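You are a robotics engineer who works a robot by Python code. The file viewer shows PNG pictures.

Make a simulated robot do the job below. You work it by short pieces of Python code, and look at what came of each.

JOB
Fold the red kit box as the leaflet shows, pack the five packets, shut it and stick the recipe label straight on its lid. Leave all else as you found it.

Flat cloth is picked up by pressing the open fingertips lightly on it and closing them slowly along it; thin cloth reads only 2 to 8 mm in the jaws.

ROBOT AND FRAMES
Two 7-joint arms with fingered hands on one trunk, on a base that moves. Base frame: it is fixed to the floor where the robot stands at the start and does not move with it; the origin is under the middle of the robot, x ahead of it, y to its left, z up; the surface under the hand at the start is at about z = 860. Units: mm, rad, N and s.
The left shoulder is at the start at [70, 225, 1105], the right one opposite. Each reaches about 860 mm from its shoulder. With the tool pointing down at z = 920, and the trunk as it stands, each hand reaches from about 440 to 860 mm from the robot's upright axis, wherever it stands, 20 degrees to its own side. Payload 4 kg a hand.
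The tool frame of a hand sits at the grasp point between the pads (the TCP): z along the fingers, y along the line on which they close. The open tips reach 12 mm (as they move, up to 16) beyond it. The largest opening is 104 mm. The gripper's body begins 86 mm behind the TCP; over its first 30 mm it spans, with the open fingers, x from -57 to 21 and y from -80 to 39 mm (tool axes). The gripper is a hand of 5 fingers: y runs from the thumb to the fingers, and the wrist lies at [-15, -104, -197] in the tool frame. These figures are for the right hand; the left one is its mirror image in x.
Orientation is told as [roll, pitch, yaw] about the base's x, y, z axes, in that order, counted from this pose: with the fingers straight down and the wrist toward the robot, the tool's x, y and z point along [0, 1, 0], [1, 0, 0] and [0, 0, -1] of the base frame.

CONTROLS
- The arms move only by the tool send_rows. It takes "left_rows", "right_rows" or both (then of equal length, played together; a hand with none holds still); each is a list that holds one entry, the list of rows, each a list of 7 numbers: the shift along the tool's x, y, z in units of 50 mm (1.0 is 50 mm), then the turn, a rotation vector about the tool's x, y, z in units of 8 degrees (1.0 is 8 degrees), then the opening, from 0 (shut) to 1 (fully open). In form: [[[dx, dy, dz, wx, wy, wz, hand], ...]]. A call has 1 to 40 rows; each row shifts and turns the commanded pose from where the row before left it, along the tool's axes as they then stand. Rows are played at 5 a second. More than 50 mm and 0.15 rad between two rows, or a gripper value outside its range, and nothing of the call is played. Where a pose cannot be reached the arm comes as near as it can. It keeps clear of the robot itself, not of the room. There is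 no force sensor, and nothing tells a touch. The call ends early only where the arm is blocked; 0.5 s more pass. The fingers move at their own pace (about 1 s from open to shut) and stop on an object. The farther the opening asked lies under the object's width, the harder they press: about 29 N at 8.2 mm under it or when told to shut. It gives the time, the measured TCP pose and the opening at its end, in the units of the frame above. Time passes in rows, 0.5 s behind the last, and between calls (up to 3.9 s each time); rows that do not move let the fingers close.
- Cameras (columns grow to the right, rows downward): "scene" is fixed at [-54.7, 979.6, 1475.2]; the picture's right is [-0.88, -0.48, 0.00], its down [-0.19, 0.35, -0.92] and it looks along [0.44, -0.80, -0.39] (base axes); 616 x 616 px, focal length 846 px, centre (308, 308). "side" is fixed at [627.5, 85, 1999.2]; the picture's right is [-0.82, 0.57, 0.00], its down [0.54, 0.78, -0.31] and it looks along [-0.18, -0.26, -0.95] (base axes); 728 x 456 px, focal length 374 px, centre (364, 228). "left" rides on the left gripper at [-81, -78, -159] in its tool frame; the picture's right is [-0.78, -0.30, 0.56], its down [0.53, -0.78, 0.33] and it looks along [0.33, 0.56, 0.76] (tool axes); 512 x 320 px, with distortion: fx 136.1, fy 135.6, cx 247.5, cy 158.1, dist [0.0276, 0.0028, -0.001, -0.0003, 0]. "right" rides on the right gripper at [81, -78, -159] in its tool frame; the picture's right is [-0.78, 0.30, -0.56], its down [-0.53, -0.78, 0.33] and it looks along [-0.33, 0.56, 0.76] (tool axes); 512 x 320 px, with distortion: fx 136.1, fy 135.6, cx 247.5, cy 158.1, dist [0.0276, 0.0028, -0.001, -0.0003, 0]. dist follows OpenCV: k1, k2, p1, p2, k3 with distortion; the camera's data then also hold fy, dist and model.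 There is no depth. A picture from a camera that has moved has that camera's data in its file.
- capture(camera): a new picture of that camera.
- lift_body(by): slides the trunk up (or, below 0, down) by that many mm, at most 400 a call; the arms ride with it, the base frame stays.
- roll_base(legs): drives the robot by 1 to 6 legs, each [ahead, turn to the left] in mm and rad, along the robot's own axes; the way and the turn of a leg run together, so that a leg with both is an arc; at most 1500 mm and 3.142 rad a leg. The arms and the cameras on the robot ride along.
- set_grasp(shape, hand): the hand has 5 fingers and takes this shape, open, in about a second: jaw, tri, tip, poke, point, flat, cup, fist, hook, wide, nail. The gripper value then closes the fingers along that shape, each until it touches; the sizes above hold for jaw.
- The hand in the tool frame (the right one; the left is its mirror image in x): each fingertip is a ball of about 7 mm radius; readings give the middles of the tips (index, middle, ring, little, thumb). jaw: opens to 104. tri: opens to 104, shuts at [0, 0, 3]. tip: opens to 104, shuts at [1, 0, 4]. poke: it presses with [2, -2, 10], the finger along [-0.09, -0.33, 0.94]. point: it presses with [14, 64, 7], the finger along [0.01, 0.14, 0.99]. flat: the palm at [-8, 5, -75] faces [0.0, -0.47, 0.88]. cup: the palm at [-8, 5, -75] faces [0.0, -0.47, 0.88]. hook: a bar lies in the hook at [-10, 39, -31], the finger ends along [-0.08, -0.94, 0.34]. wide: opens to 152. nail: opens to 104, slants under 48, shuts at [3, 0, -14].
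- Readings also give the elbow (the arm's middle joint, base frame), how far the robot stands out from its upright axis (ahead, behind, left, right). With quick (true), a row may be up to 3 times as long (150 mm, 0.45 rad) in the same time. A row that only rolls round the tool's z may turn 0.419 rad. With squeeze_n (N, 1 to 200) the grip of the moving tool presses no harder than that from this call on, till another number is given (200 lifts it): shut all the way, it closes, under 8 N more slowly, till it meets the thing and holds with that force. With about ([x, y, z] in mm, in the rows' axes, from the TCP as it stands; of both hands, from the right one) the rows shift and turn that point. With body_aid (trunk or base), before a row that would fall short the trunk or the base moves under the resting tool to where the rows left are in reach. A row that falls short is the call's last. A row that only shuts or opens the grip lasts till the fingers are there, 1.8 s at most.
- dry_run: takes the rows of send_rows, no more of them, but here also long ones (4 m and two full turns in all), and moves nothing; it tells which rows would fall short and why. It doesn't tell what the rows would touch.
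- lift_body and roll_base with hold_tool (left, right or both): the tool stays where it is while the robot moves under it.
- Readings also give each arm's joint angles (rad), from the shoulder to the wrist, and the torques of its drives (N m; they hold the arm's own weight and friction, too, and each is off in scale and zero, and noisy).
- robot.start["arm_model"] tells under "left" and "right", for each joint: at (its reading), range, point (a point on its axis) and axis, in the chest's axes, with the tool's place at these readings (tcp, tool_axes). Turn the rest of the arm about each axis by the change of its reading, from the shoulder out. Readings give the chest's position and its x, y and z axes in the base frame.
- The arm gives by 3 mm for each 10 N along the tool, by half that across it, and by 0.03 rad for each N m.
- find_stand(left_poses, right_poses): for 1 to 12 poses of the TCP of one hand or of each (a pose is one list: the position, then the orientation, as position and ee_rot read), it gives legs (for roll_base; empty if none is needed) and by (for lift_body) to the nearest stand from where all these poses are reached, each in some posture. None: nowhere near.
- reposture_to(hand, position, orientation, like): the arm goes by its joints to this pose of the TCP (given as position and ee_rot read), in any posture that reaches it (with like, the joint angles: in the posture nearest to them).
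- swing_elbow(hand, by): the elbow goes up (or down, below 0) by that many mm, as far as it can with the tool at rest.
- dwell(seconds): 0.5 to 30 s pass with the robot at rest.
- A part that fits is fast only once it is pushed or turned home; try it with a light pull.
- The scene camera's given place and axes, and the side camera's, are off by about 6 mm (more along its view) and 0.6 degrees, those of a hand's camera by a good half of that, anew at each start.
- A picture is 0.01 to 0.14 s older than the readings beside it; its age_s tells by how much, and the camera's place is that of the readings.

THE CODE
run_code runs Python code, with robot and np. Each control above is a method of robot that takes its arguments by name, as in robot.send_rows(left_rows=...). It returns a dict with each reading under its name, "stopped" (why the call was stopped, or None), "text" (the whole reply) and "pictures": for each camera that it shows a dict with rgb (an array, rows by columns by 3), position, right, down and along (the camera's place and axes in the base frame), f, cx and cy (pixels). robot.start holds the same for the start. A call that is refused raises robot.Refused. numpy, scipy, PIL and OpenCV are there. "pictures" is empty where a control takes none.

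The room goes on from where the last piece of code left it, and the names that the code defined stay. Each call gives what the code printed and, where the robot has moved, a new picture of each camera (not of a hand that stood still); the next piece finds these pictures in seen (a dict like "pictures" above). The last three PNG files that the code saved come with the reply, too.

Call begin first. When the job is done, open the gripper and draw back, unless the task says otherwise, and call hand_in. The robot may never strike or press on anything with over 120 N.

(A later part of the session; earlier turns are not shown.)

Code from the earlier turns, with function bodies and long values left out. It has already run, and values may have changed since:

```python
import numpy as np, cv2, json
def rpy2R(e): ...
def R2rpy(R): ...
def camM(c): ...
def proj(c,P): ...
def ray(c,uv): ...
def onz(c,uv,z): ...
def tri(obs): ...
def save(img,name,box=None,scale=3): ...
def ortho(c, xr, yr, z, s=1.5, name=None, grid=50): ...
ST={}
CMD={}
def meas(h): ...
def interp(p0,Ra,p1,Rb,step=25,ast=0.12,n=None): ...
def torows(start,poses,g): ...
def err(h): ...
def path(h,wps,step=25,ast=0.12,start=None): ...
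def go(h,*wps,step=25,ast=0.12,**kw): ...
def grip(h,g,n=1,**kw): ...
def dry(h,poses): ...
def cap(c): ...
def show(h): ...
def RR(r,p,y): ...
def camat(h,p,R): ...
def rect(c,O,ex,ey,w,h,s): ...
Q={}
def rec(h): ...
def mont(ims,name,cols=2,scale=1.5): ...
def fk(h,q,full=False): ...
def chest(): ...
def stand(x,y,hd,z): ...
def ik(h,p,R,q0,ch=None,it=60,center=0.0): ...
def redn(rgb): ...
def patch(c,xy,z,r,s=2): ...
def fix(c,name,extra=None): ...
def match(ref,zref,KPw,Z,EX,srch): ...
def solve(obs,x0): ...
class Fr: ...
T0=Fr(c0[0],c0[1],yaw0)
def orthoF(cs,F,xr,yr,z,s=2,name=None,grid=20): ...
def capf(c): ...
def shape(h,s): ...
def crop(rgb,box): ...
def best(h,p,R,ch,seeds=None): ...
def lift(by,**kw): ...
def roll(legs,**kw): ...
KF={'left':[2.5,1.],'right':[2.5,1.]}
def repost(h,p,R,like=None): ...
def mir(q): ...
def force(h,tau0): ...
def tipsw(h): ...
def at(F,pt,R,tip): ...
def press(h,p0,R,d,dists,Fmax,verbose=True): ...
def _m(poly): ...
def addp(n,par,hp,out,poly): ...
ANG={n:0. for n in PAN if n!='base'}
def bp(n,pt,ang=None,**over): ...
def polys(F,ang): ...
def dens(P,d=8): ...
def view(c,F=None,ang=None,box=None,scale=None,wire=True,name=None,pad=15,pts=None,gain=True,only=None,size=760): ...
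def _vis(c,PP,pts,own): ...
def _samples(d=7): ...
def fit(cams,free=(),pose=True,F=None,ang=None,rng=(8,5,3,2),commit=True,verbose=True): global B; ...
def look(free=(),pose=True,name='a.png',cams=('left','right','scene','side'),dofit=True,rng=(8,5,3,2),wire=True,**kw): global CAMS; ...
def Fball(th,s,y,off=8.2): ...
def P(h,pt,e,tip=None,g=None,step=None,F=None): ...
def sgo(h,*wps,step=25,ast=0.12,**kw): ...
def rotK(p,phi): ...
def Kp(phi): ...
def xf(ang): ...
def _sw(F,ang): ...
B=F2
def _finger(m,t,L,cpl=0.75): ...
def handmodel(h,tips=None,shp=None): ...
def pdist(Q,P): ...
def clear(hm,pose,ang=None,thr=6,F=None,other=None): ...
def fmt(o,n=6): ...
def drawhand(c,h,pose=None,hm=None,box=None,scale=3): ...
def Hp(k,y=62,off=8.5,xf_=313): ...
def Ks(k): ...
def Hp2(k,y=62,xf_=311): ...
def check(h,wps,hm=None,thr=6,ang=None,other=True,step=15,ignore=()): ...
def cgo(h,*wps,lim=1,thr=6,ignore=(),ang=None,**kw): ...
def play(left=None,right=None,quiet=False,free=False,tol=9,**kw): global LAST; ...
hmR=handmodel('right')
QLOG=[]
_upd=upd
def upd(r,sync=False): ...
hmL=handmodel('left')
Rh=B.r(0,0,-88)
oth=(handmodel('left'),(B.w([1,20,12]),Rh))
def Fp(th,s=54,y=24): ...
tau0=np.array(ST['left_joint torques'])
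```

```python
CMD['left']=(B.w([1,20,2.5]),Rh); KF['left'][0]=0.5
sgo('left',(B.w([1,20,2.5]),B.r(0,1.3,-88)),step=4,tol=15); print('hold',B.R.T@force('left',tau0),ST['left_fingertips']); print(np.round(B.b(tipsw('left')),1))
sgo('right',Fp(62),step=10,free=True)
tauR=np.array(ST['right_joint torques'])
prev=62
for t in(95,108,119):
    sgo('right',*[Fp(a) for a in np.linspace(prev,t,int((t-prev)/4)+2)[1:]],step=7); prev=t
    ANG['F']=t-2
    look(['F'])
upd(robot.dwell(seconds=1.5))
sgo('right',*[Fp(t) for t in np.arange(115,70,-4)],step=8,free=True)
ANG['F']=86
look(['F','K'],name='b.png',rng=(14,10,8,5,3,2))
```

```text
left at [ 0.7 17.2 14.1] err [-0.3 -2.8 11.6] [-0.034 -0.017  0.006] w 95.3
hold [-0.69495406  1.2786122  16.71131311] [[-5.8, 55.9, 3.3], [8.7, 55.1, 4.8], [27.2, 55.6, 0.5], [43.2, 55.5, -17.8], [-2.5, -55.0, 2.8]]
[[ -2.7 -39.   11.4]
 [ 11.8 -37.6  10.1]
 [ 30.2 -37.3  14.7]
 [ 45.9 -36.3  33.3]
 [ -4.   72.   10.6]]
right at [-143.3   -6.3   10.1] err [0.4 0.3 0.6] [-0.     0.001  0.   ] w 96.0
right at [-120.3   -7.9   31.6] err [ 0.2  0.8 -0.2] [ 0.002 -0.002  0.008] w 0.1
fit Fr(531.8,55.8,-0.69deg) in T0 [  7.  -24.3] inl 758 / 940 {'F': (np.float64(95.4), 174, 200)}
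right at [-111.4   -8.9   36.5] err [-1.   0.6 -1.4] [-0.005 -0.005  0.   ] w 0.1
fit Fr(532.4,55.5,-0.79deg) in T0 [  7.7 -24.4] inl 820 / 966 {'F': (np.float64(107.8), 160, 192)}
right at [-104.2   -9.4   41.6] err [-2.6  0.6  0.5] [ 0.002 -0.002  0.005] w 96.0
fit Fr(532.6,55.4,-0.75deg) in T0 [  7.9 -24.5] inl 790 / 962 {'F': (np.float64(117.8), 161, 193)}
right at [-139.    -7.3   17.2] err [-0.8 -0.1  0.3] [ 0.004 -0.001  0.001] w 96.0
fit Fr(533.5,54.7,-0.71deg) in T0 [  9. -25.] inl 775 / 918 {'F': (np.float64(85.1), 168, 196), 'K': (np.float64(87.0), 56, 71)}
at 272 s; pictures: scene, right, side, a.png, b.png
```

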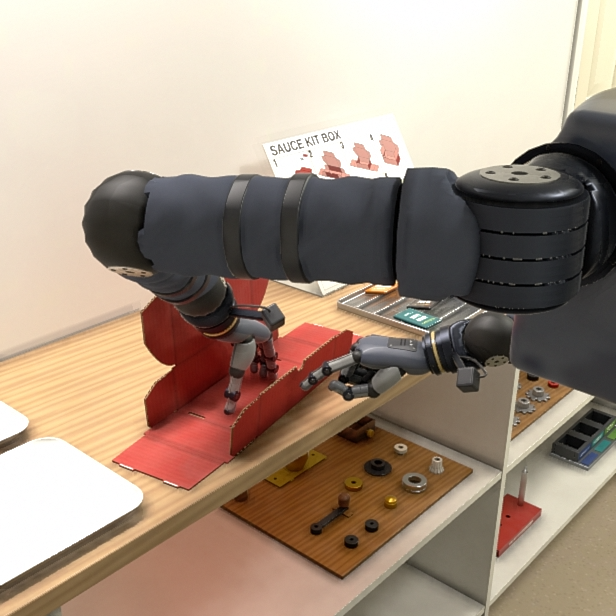

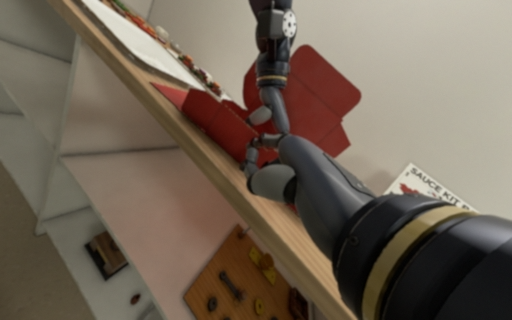

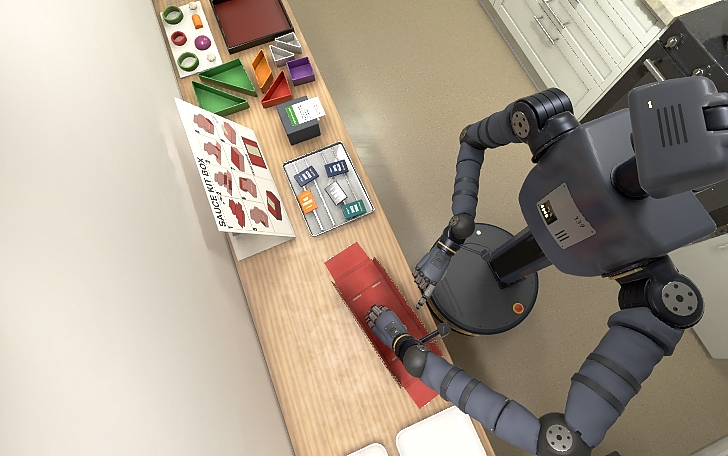

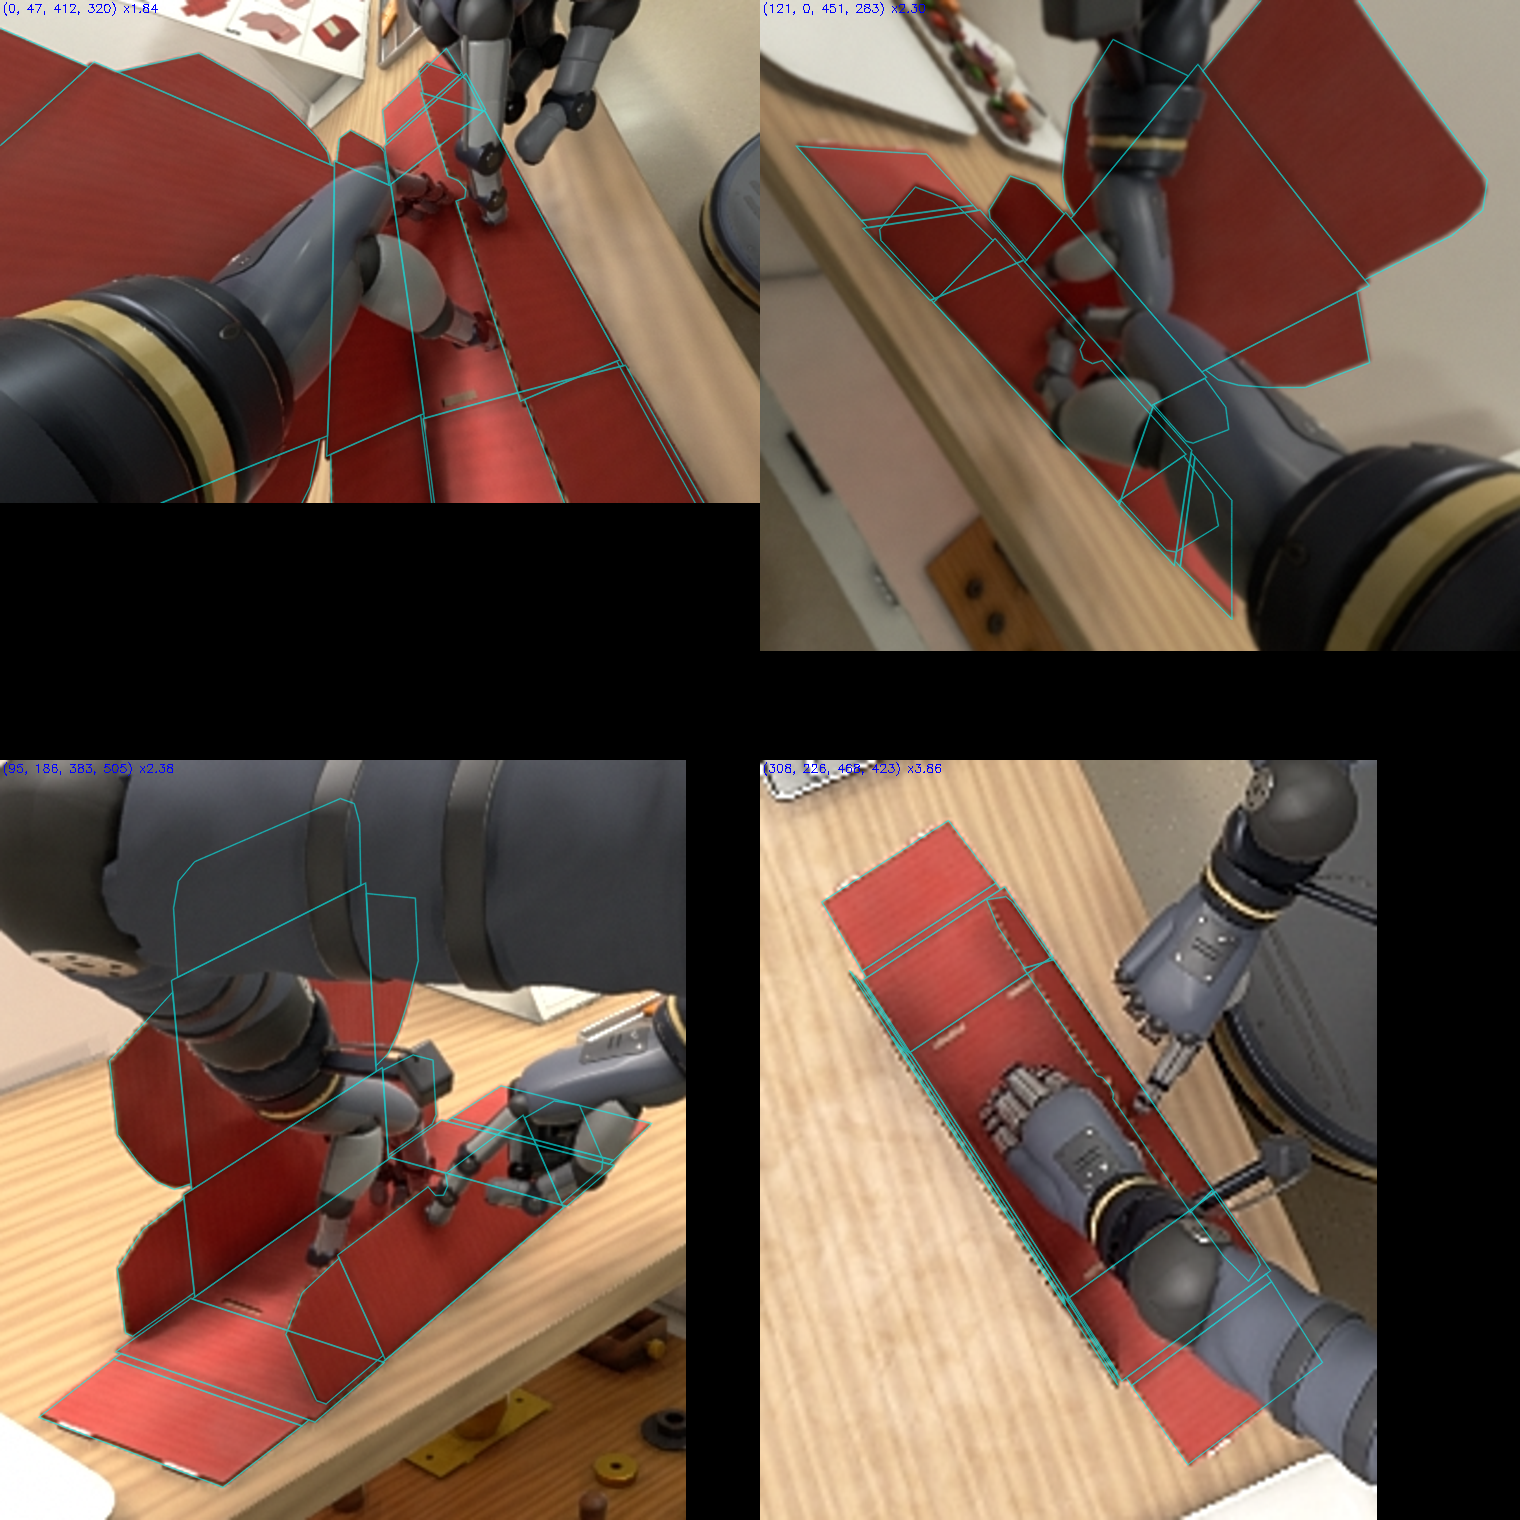

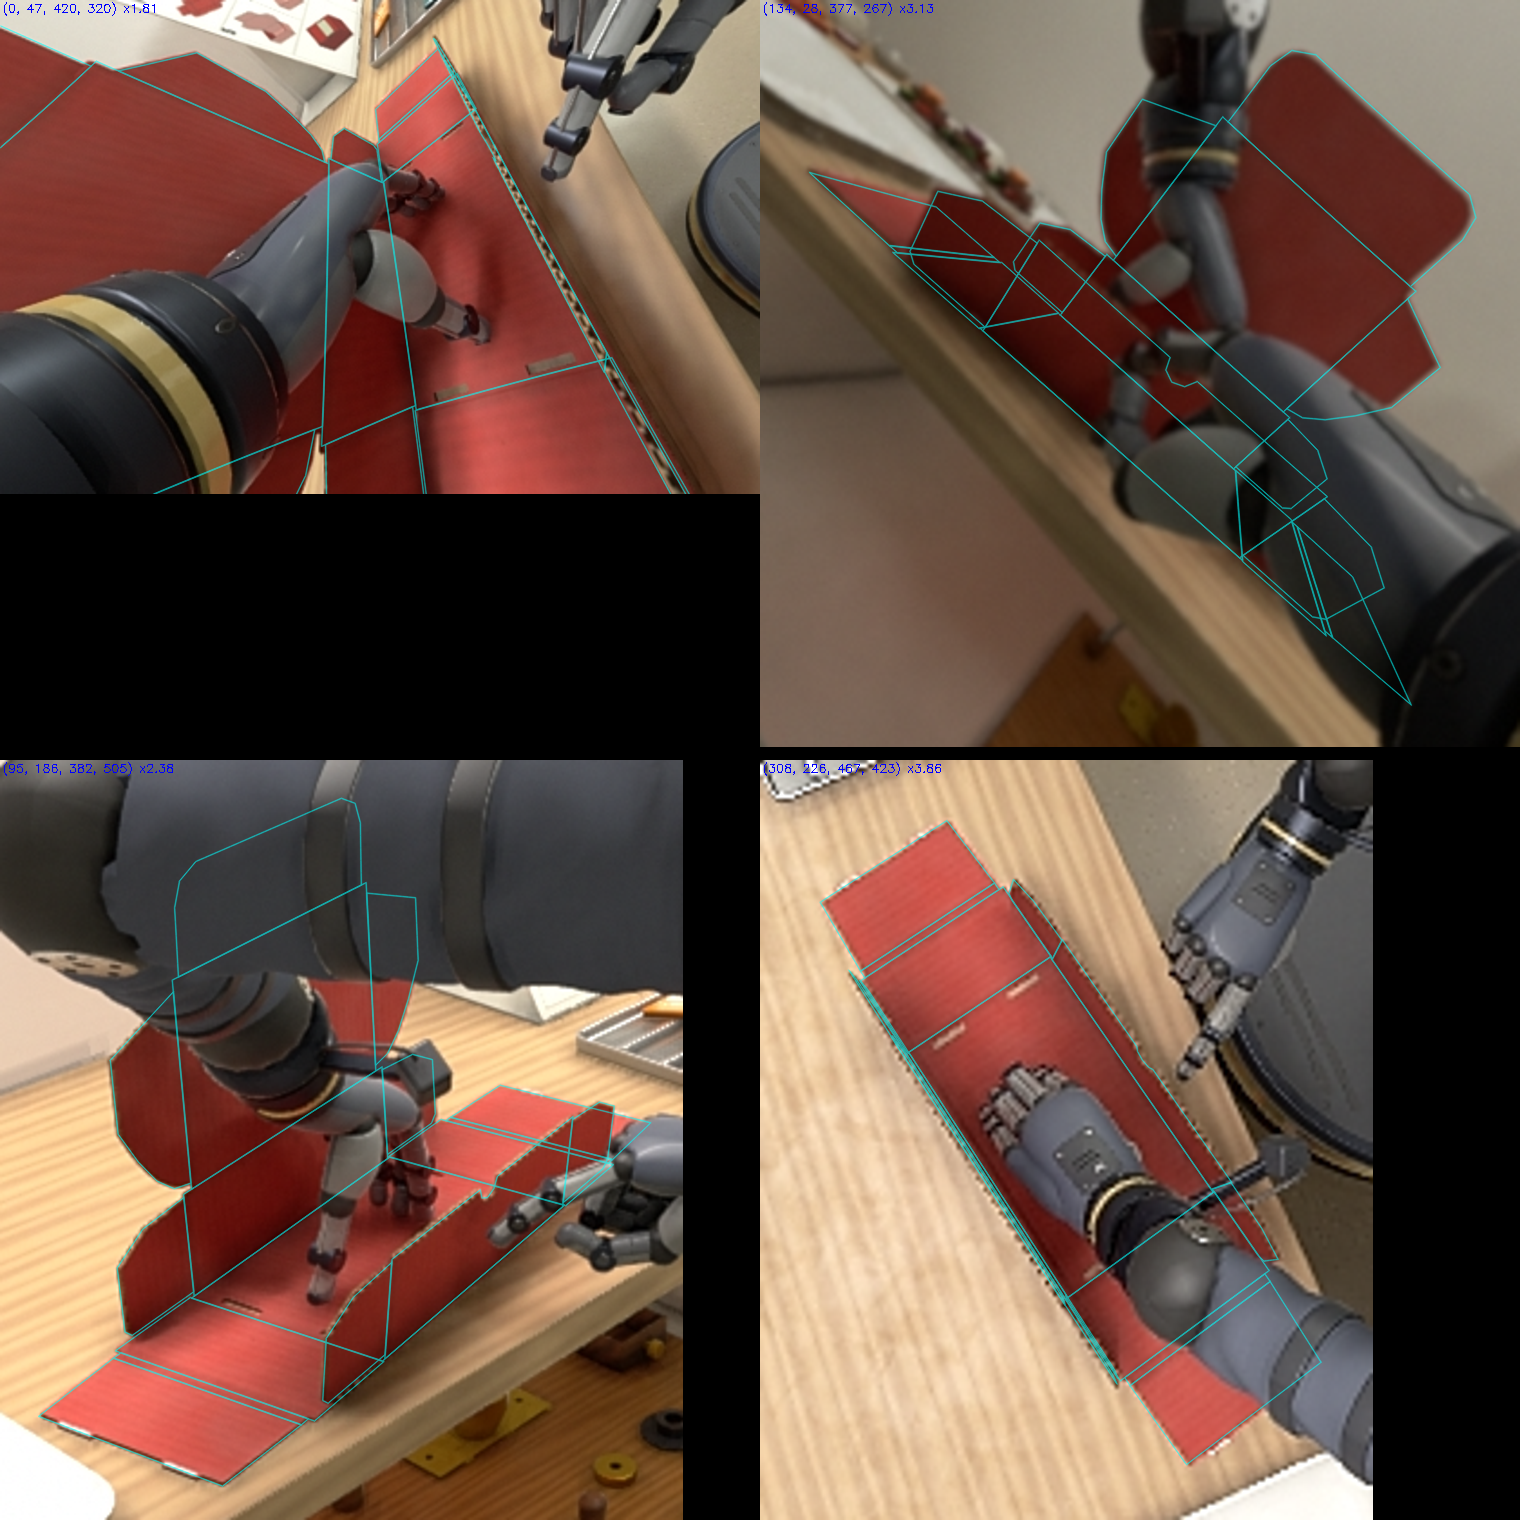

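```python
sgo('right',*[Fp(a) for a in np.linspace(78,124.5,13)],step=7)
ANG['F']=123; look(['F'])
upd(robot.dwell(seconds=1.0))
sgo('right',*[Fp(t) for t in np.arange(120,70,-4)],step=8,free=True)
ANG['F']=89
look(['F','K','feL','feR','keL','keR'],name='a.png')
```

```text
right at [-99.2  -9.1  41.2] err [-2.1  1.1 -0.6] [-0.002 -0.     0.005] w 0.3
fit Fr(533.0,55.6,-0.64deg) in T0 [  8.3 -24.3] inl 810 / 982 {'F': (np.float64(128.3), 164, 201)}
right at [-138.2   -8.4   16.8] err [-0.7 -1.2 -0.9] [-0.004 -0.002  0.004] w 95.9
fit Fr(531.6,55.5,-0.58deg) in T0 [  7.  -24.6] inl 732 / 939 {'F': (np.float64(92.7), 160, 206), 'K': (np.float64(86.4), 35, 71), 'feL': (np.float64(1.3), 45, 63), 'feR': (np.float64(-0.2), 46, 56), 'keL': (np.float64(-0.1), 44, 57), 'keR': (np.float64(0.1), 39, 47)}
at 279 s; pictures: scene, side, a.png
```

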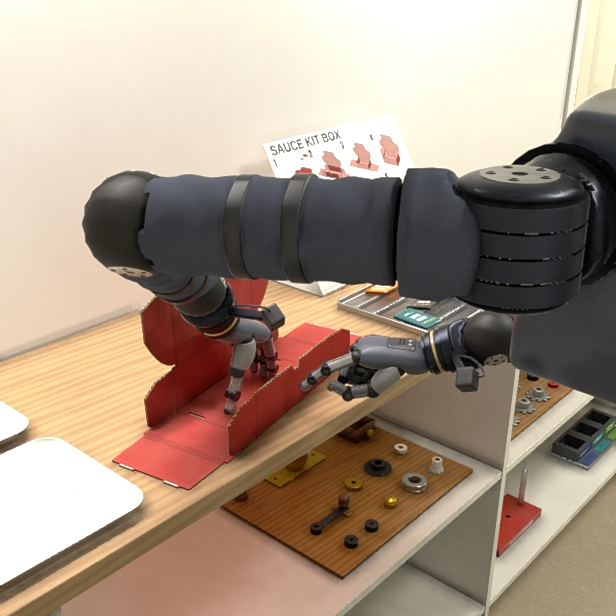

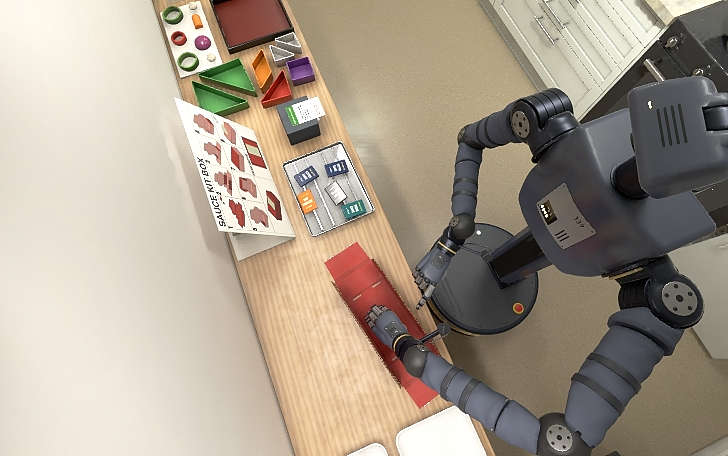

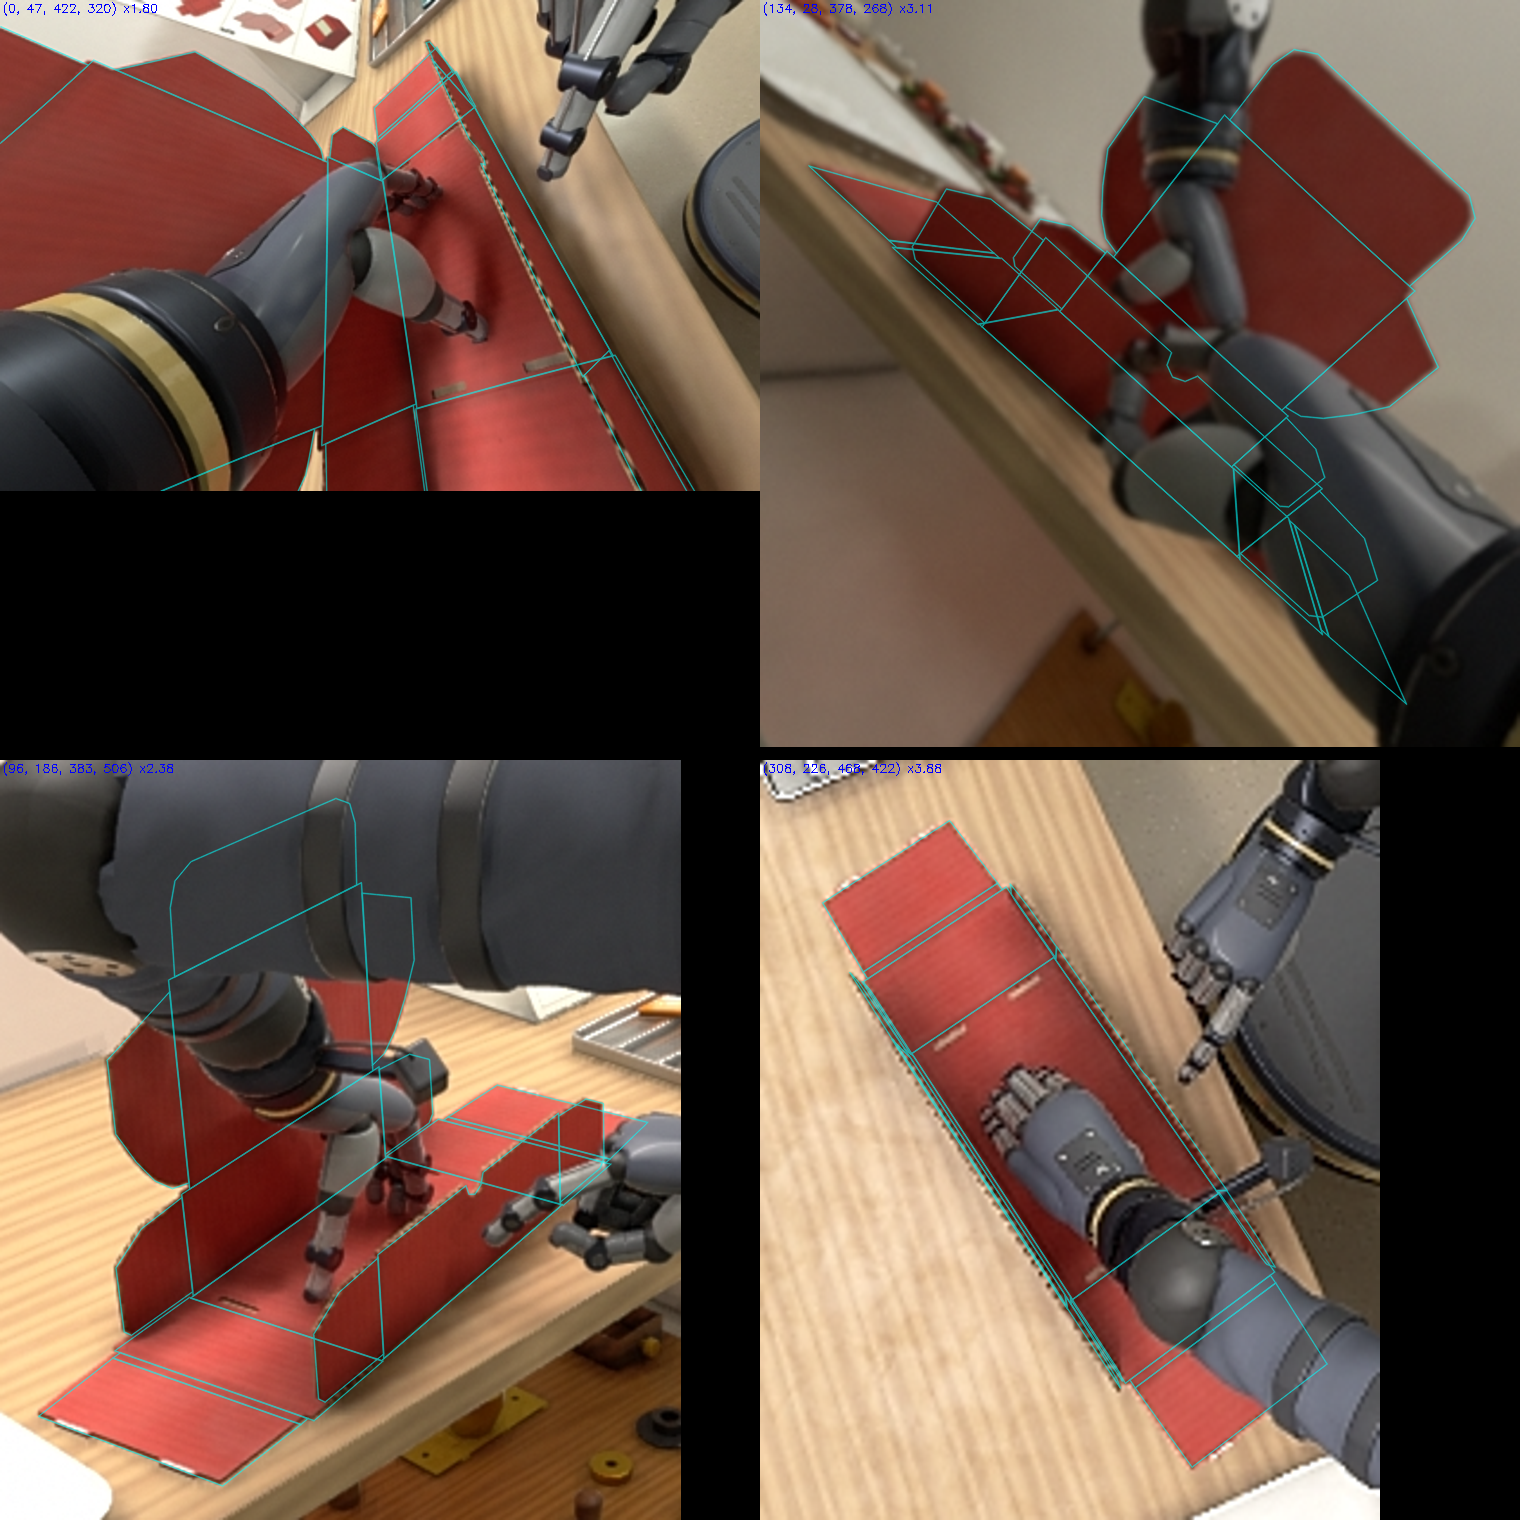

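```python
for n in('feL','feR','keL','keR'): ANG[n]=0.
LEAF=np.array([Q['BL']-[0,0,8],Q['BR']-[0,0,8],Q['TR'],Q['BL']+Q['TR']-Q['BR']])
OBS={'leaf':LEAF,'wtray':T0.w([[-95,262,22],[150,258,22],[150,600,22],[-95,600,22]]),'food':T0.w([[155,255,50],[375,250,50],[375,600,50],[155,600,50]]),
     'mtray':np.array([[565,-275,880],[345,-240,880],[300,-520,880],[520,-560,880.]])}
def clear(hm,pose,ang=None,thr=6,F=None,other=None,PP=None):
    F=F or B; N,Pp,Rr=hm; Q_=Pp@pose[1].T+pose[0]; out=[]
    if PP is None: a=dict(ANG); a.update(ang or {}); PP=polys(F,a)
    dd={n:pdist(Q_,P_)-Rr-1.2 for n,P_ in list(PP.items())+list(OBS.items())}
    q=T0.b(Q_); ex=np.minimum(q[:,0]-(-121+q[:,1]*0.0333),0); dd['table']=np.hypot(ex,np.maximum(q[:,2],0))-Rr+np.where(ex==0,np.minimum(q[:,2],0),0)
    dd['wall']=372+q[:,1]*0.0333-q[:,0]-Rr
    if other is not None:
        (N2,P2,R2),ps=other; Q2=P2@ps[1].T+ps[0]; dd['other']=(np.linalg.norm(Q_[:,None]-Q2[None],axis=2)-R2[None]).min(1)-Rr
    for n,d in dd.items():
        for part in set(N[d<thr]): out.append((round(float(d[N==part].min()),1),str(part),n))
    return sorted(out)
def search(h,states,cands,touch,hm=None,tip=None,other='auto',top=6,q0=None):
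    # states: list of (ball point, angle dict); touch(part,panel)->True if contact is meant
    hm=hm or handmodel(h); o='left' if h=='right' else 'right'
    if other=='auto': other=(handmodel(o),meas(o))
    PPs=[polys(B,{**ANG,**a}) for _,a in states]; res=[]
    for e in cands:
        m=(30,'','')
        for (pt,a),PP in zip(states,PPs):
            c_=[c for c in clear(hm,P(h,pt,e,tip),None,30,other=other,PP=PP) if not touch(c[1],c[2])]
            if c_ and c_[0]<m: m=c_[0]
            if m[0]<-4: break
        res.append((m,e))
    res.sort(key=lambda r:-r[0][0]); k=0
    for m,e in res:
        q=ST[h+'_joint angles'] if q0 is None else q0; mm=9; ok=True
        for pt,a in states:
            w=P(h,pt,e,tip); q,er,mar,_=ik(h,w[0],w[1],q,None,40,0.25); mm=min(mm,mar.min()); ok&=er<1
        if ok and mm>0.08:
            print(e,m,'joint margin %.2f'%mm); k+=1
            if k>=top: break
def earball(n,a,s=48,hgt=44,off=8.3):
    sg=1 if n[-1]=='L' else -1; x=(-67-hgt) if n[0]=='f' else 67+hgt
    return bp(n,[x,sg*(105.5+s),-off],**{n:a})
import itertools,time
t0=time.time()
cands=list(itertools.product((0,15,30),(-15,0,15),(0,20,40,60,80)))
for n,extra in(('feR',{}),('keR',{'feR':92})):
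    print(n); search('right',[(earball(n,a),{n:a,**extra}) for a in(0,127,45,90)],cands,lambda p_,q_,n=n:q_==n and p_ in('idx3','idx2'))
print(time.time()-t0)
```

```text
feR
(30, -15, 60) (20.7, 'idx1', 'feR') joint margin 0.53
(30, 0, 60) (20.2, 'idx1', 'feR') joint margin 0.58
(0, -15, 80) (19.9, 'idx1', 'feR') joint margin 0.59
(15, -15, 80) (19.5, 'palm', 'wR') joint margin 0.62
(0, 0, 80) (19.0, 'th3', 'feR') joint margin 0.80
(30, 15, 60) (17.9, 'palm', 'wR') joint margin 0.54
keR
(30, 15, 0) (18.3, 'th2', 'feR') joint margin 0.82
(30, 15, 20) (15.0, 'idx1', 'keR') joint margin 0.77
(15, 15, 20) (14.9, 'palm', 'wR') joint margin 0.75
(30, 0, 40) (13.8, 'th2', 'feR') joint margin 0.68
(15, 15, 0) (13.7, 'palm', 'wR') joint margin 0.66
(0, -15, 60) (12.3, 'th3', 'feR') joint margin 0.90
2.57855486869812
at 279 s; pictures: none, as the robot has not moved
```

```python
sgo('left',(B.w([1,20,6]),B.r(0,1.0,-88)),step=4,tol=15)
def ear(h,n,e,a0,a1,back=None,s=48,dw=1):
    sgo(h,*[P(h,earball(n,a,s),e) for a in np.linspace(a0,a1,int((a1-a0)/7)+2)[1:]],step=8)
    ANG[n]=a1-3; look([n],name='a.png',pose=True)
    if dw: upd(robot.dwell(seconds=dw))
    sgo(h,*[P(h,earball(n,a,s),e) for a in np.linspace(a1,back,int((a1-back)/7)+2)[1:]],step=8,free=True)
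    ANG[n]=a1-36; look([n,'F','K'],name='b.png',rng=(10,8,5,3,2))
e=(20,-8,65)
cgo('right',P('right',[-125,-60,60],(5,-25,35)),P('right',[-105,-140,50],e),P('right',earball('feR',-15),e),free=True,step=18)
ear('right','feR',e,-15,126,62)
```

```text
left at [ 1.7 17.9 13.7] err [ 0.7 -2.2  7.7] [-0.025 -0.013  0.006] w 94.2
right clearance: ok
right at [-101.  -212.8   34.9] err [-1.1 -1.7  2. ] [-0.003 -0.004 -0.007] w 95.9
right at [ -34.8 -143.6   29.3] err [ 1.1  1.7 -0.7] [0.001 0.003 0.002] w 0.2
fit Fr(534.2,54.7,0.79deg) in T0 [  9.6 -24.9] inl 771 / 1003 {'feR': (np.float64(131.7), 73, 98)}
right at [ -40.5 -197.8   27. ] err [ 0.6 -1.1 -3.2] [ 0.001  0.002 -0.004] w 0.0
fit Fr(534.2,55.8,0.72deg) in T0 [  9.5 -23.9] inl 844 / 996 {'feR': (np.float64(93.7), 84, 101), 'F': (np.float64(89.4), 186, 232), 'K': (np.float64(86.0), 68, 78)}
at 293 s; pictures: scene, right, side, a.png, b.png
```

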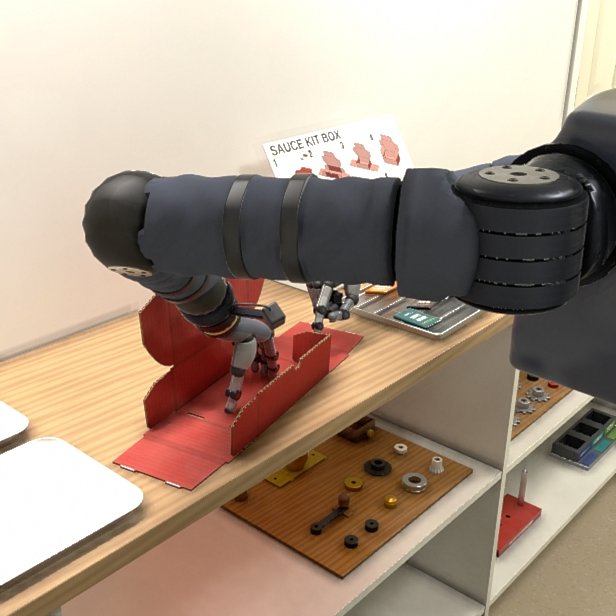

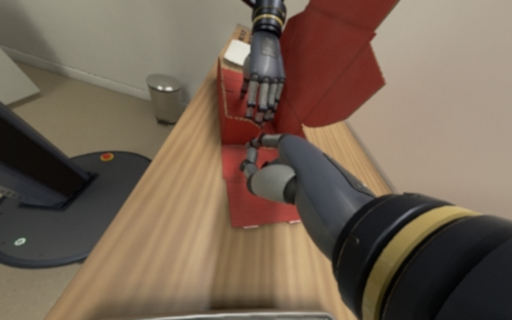

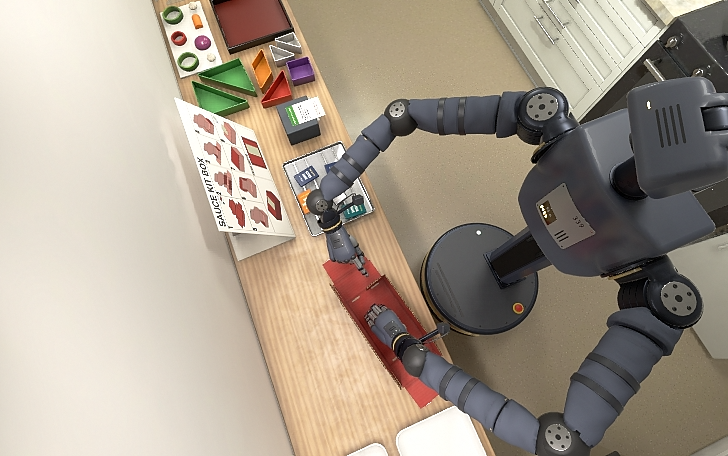

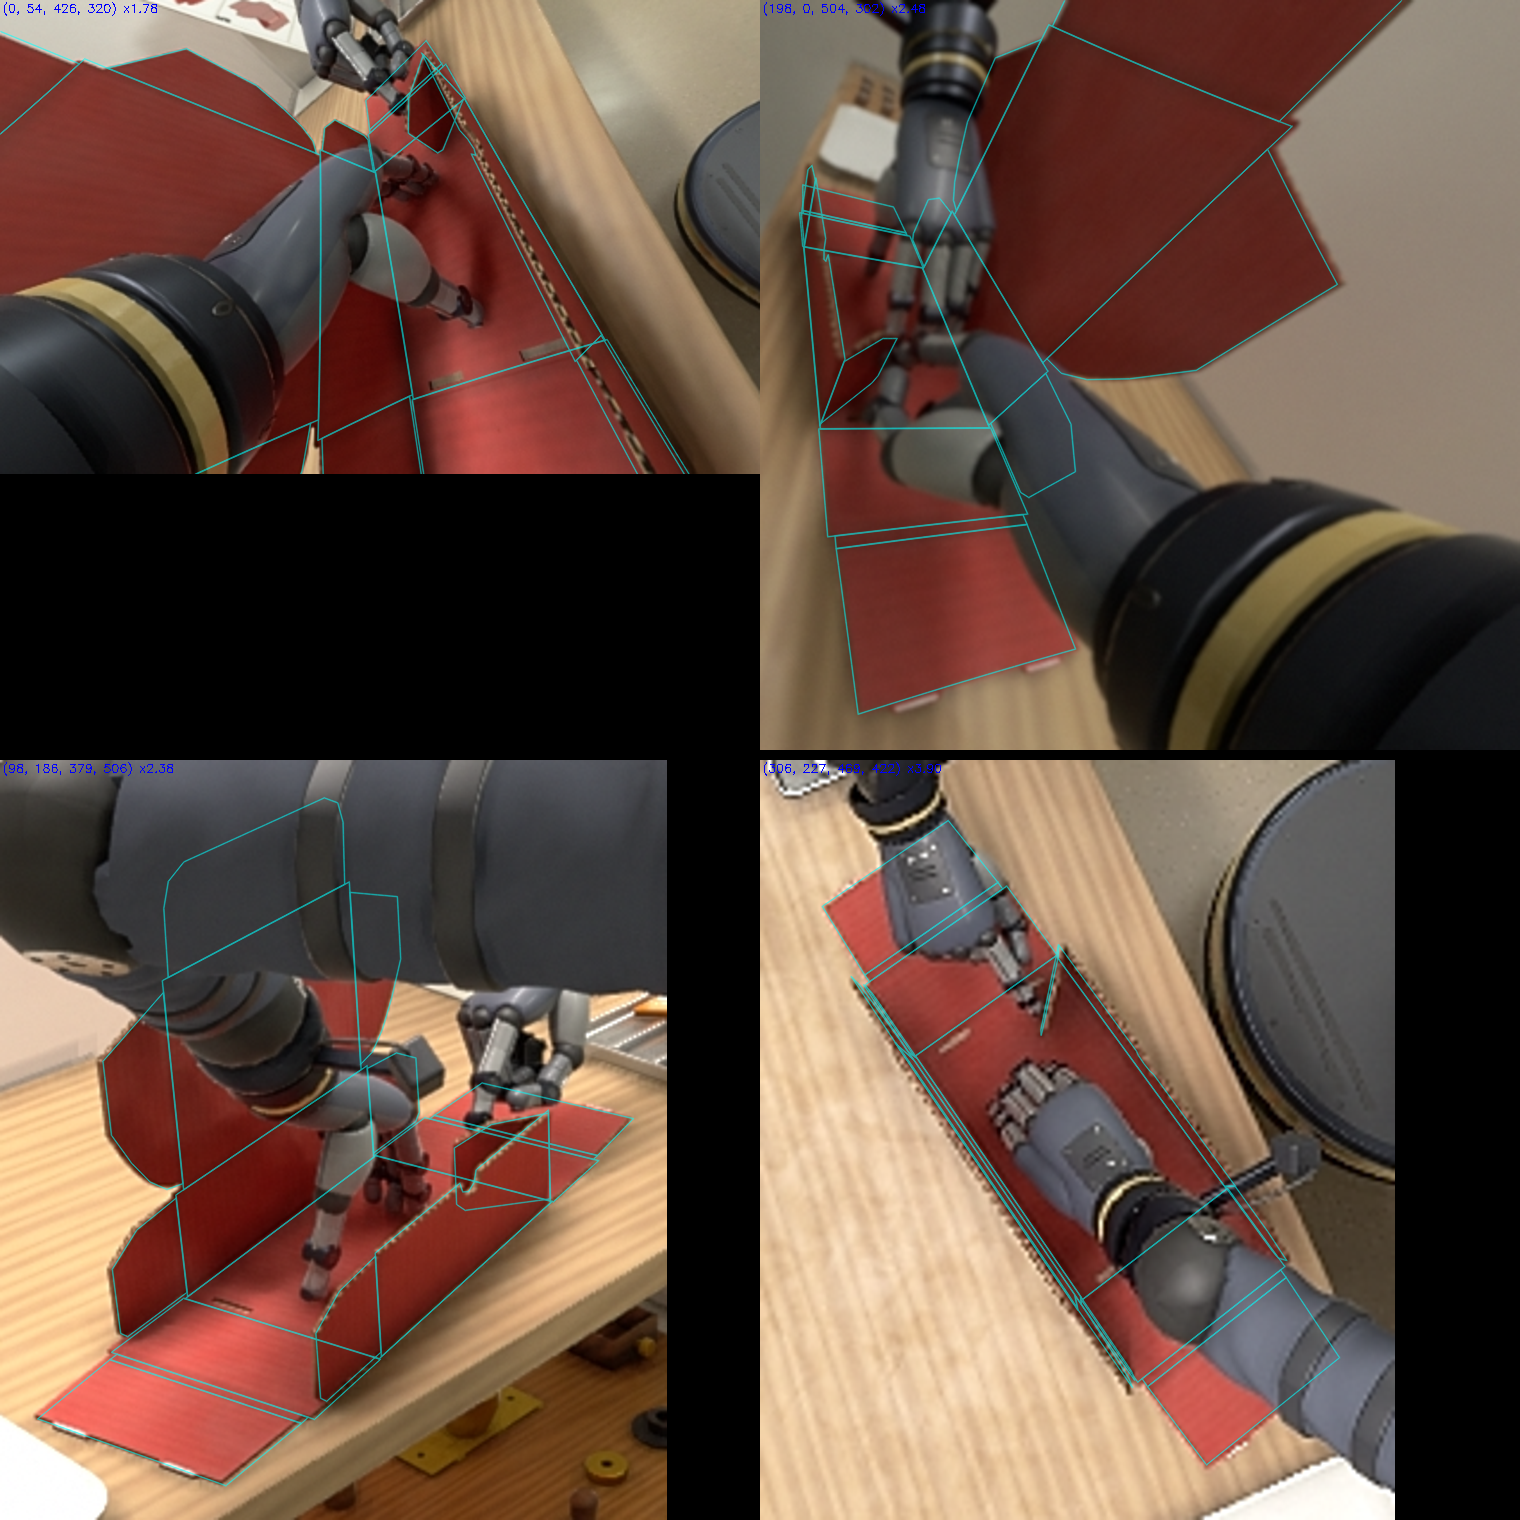

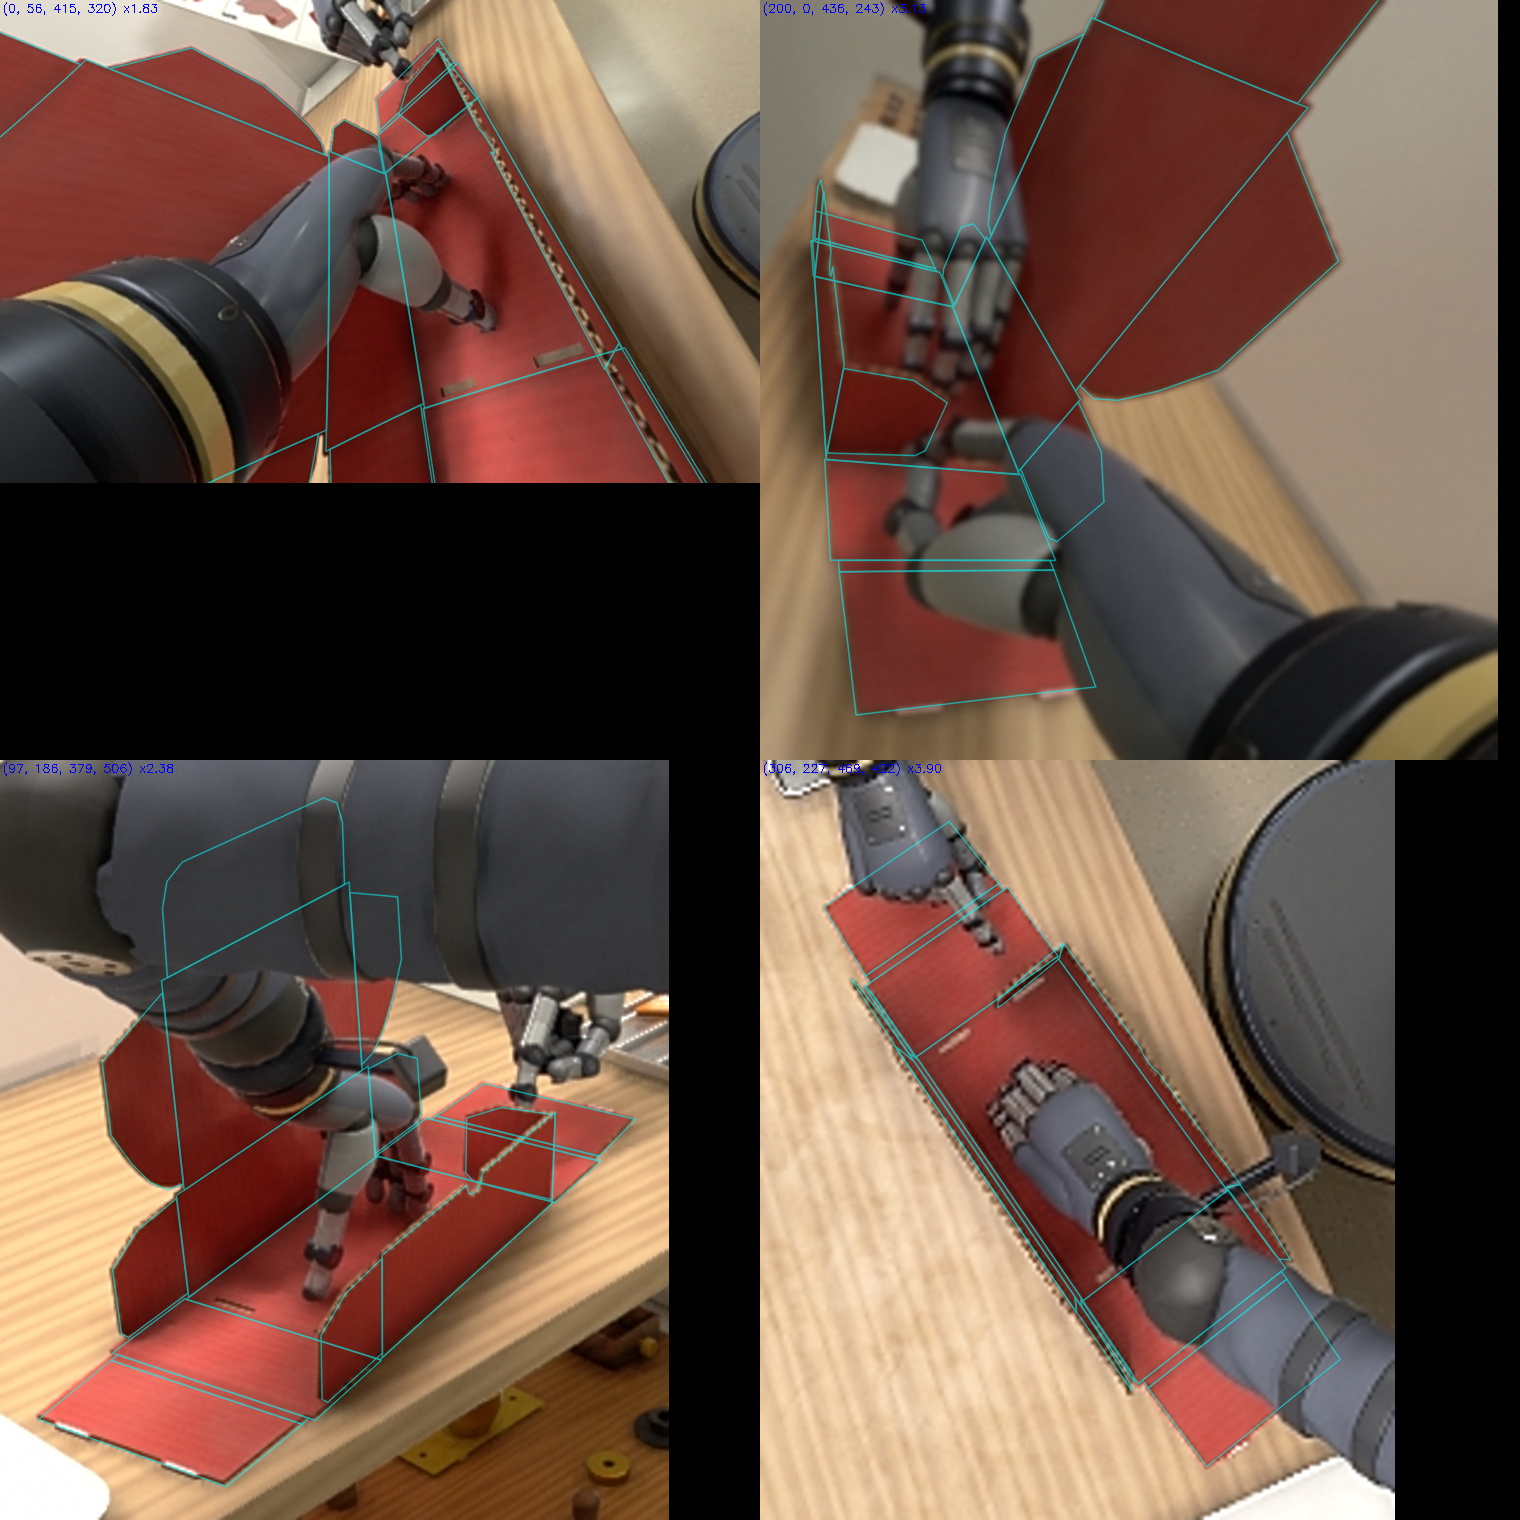

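```python
e=(25,15,10)
cgo('right',P('right',[-20,-190,60],(22,8,30)),P('right',[90,-200,48],e),P('right',earball('keR',-14),e),free=True,step=18)
ear('right','keR',e,-14,123,62)
```

```text
right clearance: ok
right at [  31.  -171.6   53.3] err [ 0.6  1.5 -1.4] [0.    0.004 0.003] w 0.0
right at [ -34.7 -110.3   58.4] err [-0.9 -1.1 -0.8] [0.    0.001 0.   ] w 0.0
fit Fr(534.0,55.4,0.80deg) in T0 [  9.3 -24.3] inl 719 / 992 {'keR': (np.float64(114.6), 50, 76)}
right at [ -28.1 -159.6   57.1] err [-0.5 -1.3 -1.6] [-0.002  0.004  0.   ] w 0.0
fit Fr(533.8,56.2,0.75deg) in T0 [  9.  -23.5] inl 806 / 1018 {'keR': (np.float64(87.7), 75, 93), 'F': (np.float64(89.8), 178, 235), 'K': (np.float64(84.9), 60, 83)}
at 305 s; pictures: scene, right, side, a.png, b.png
```

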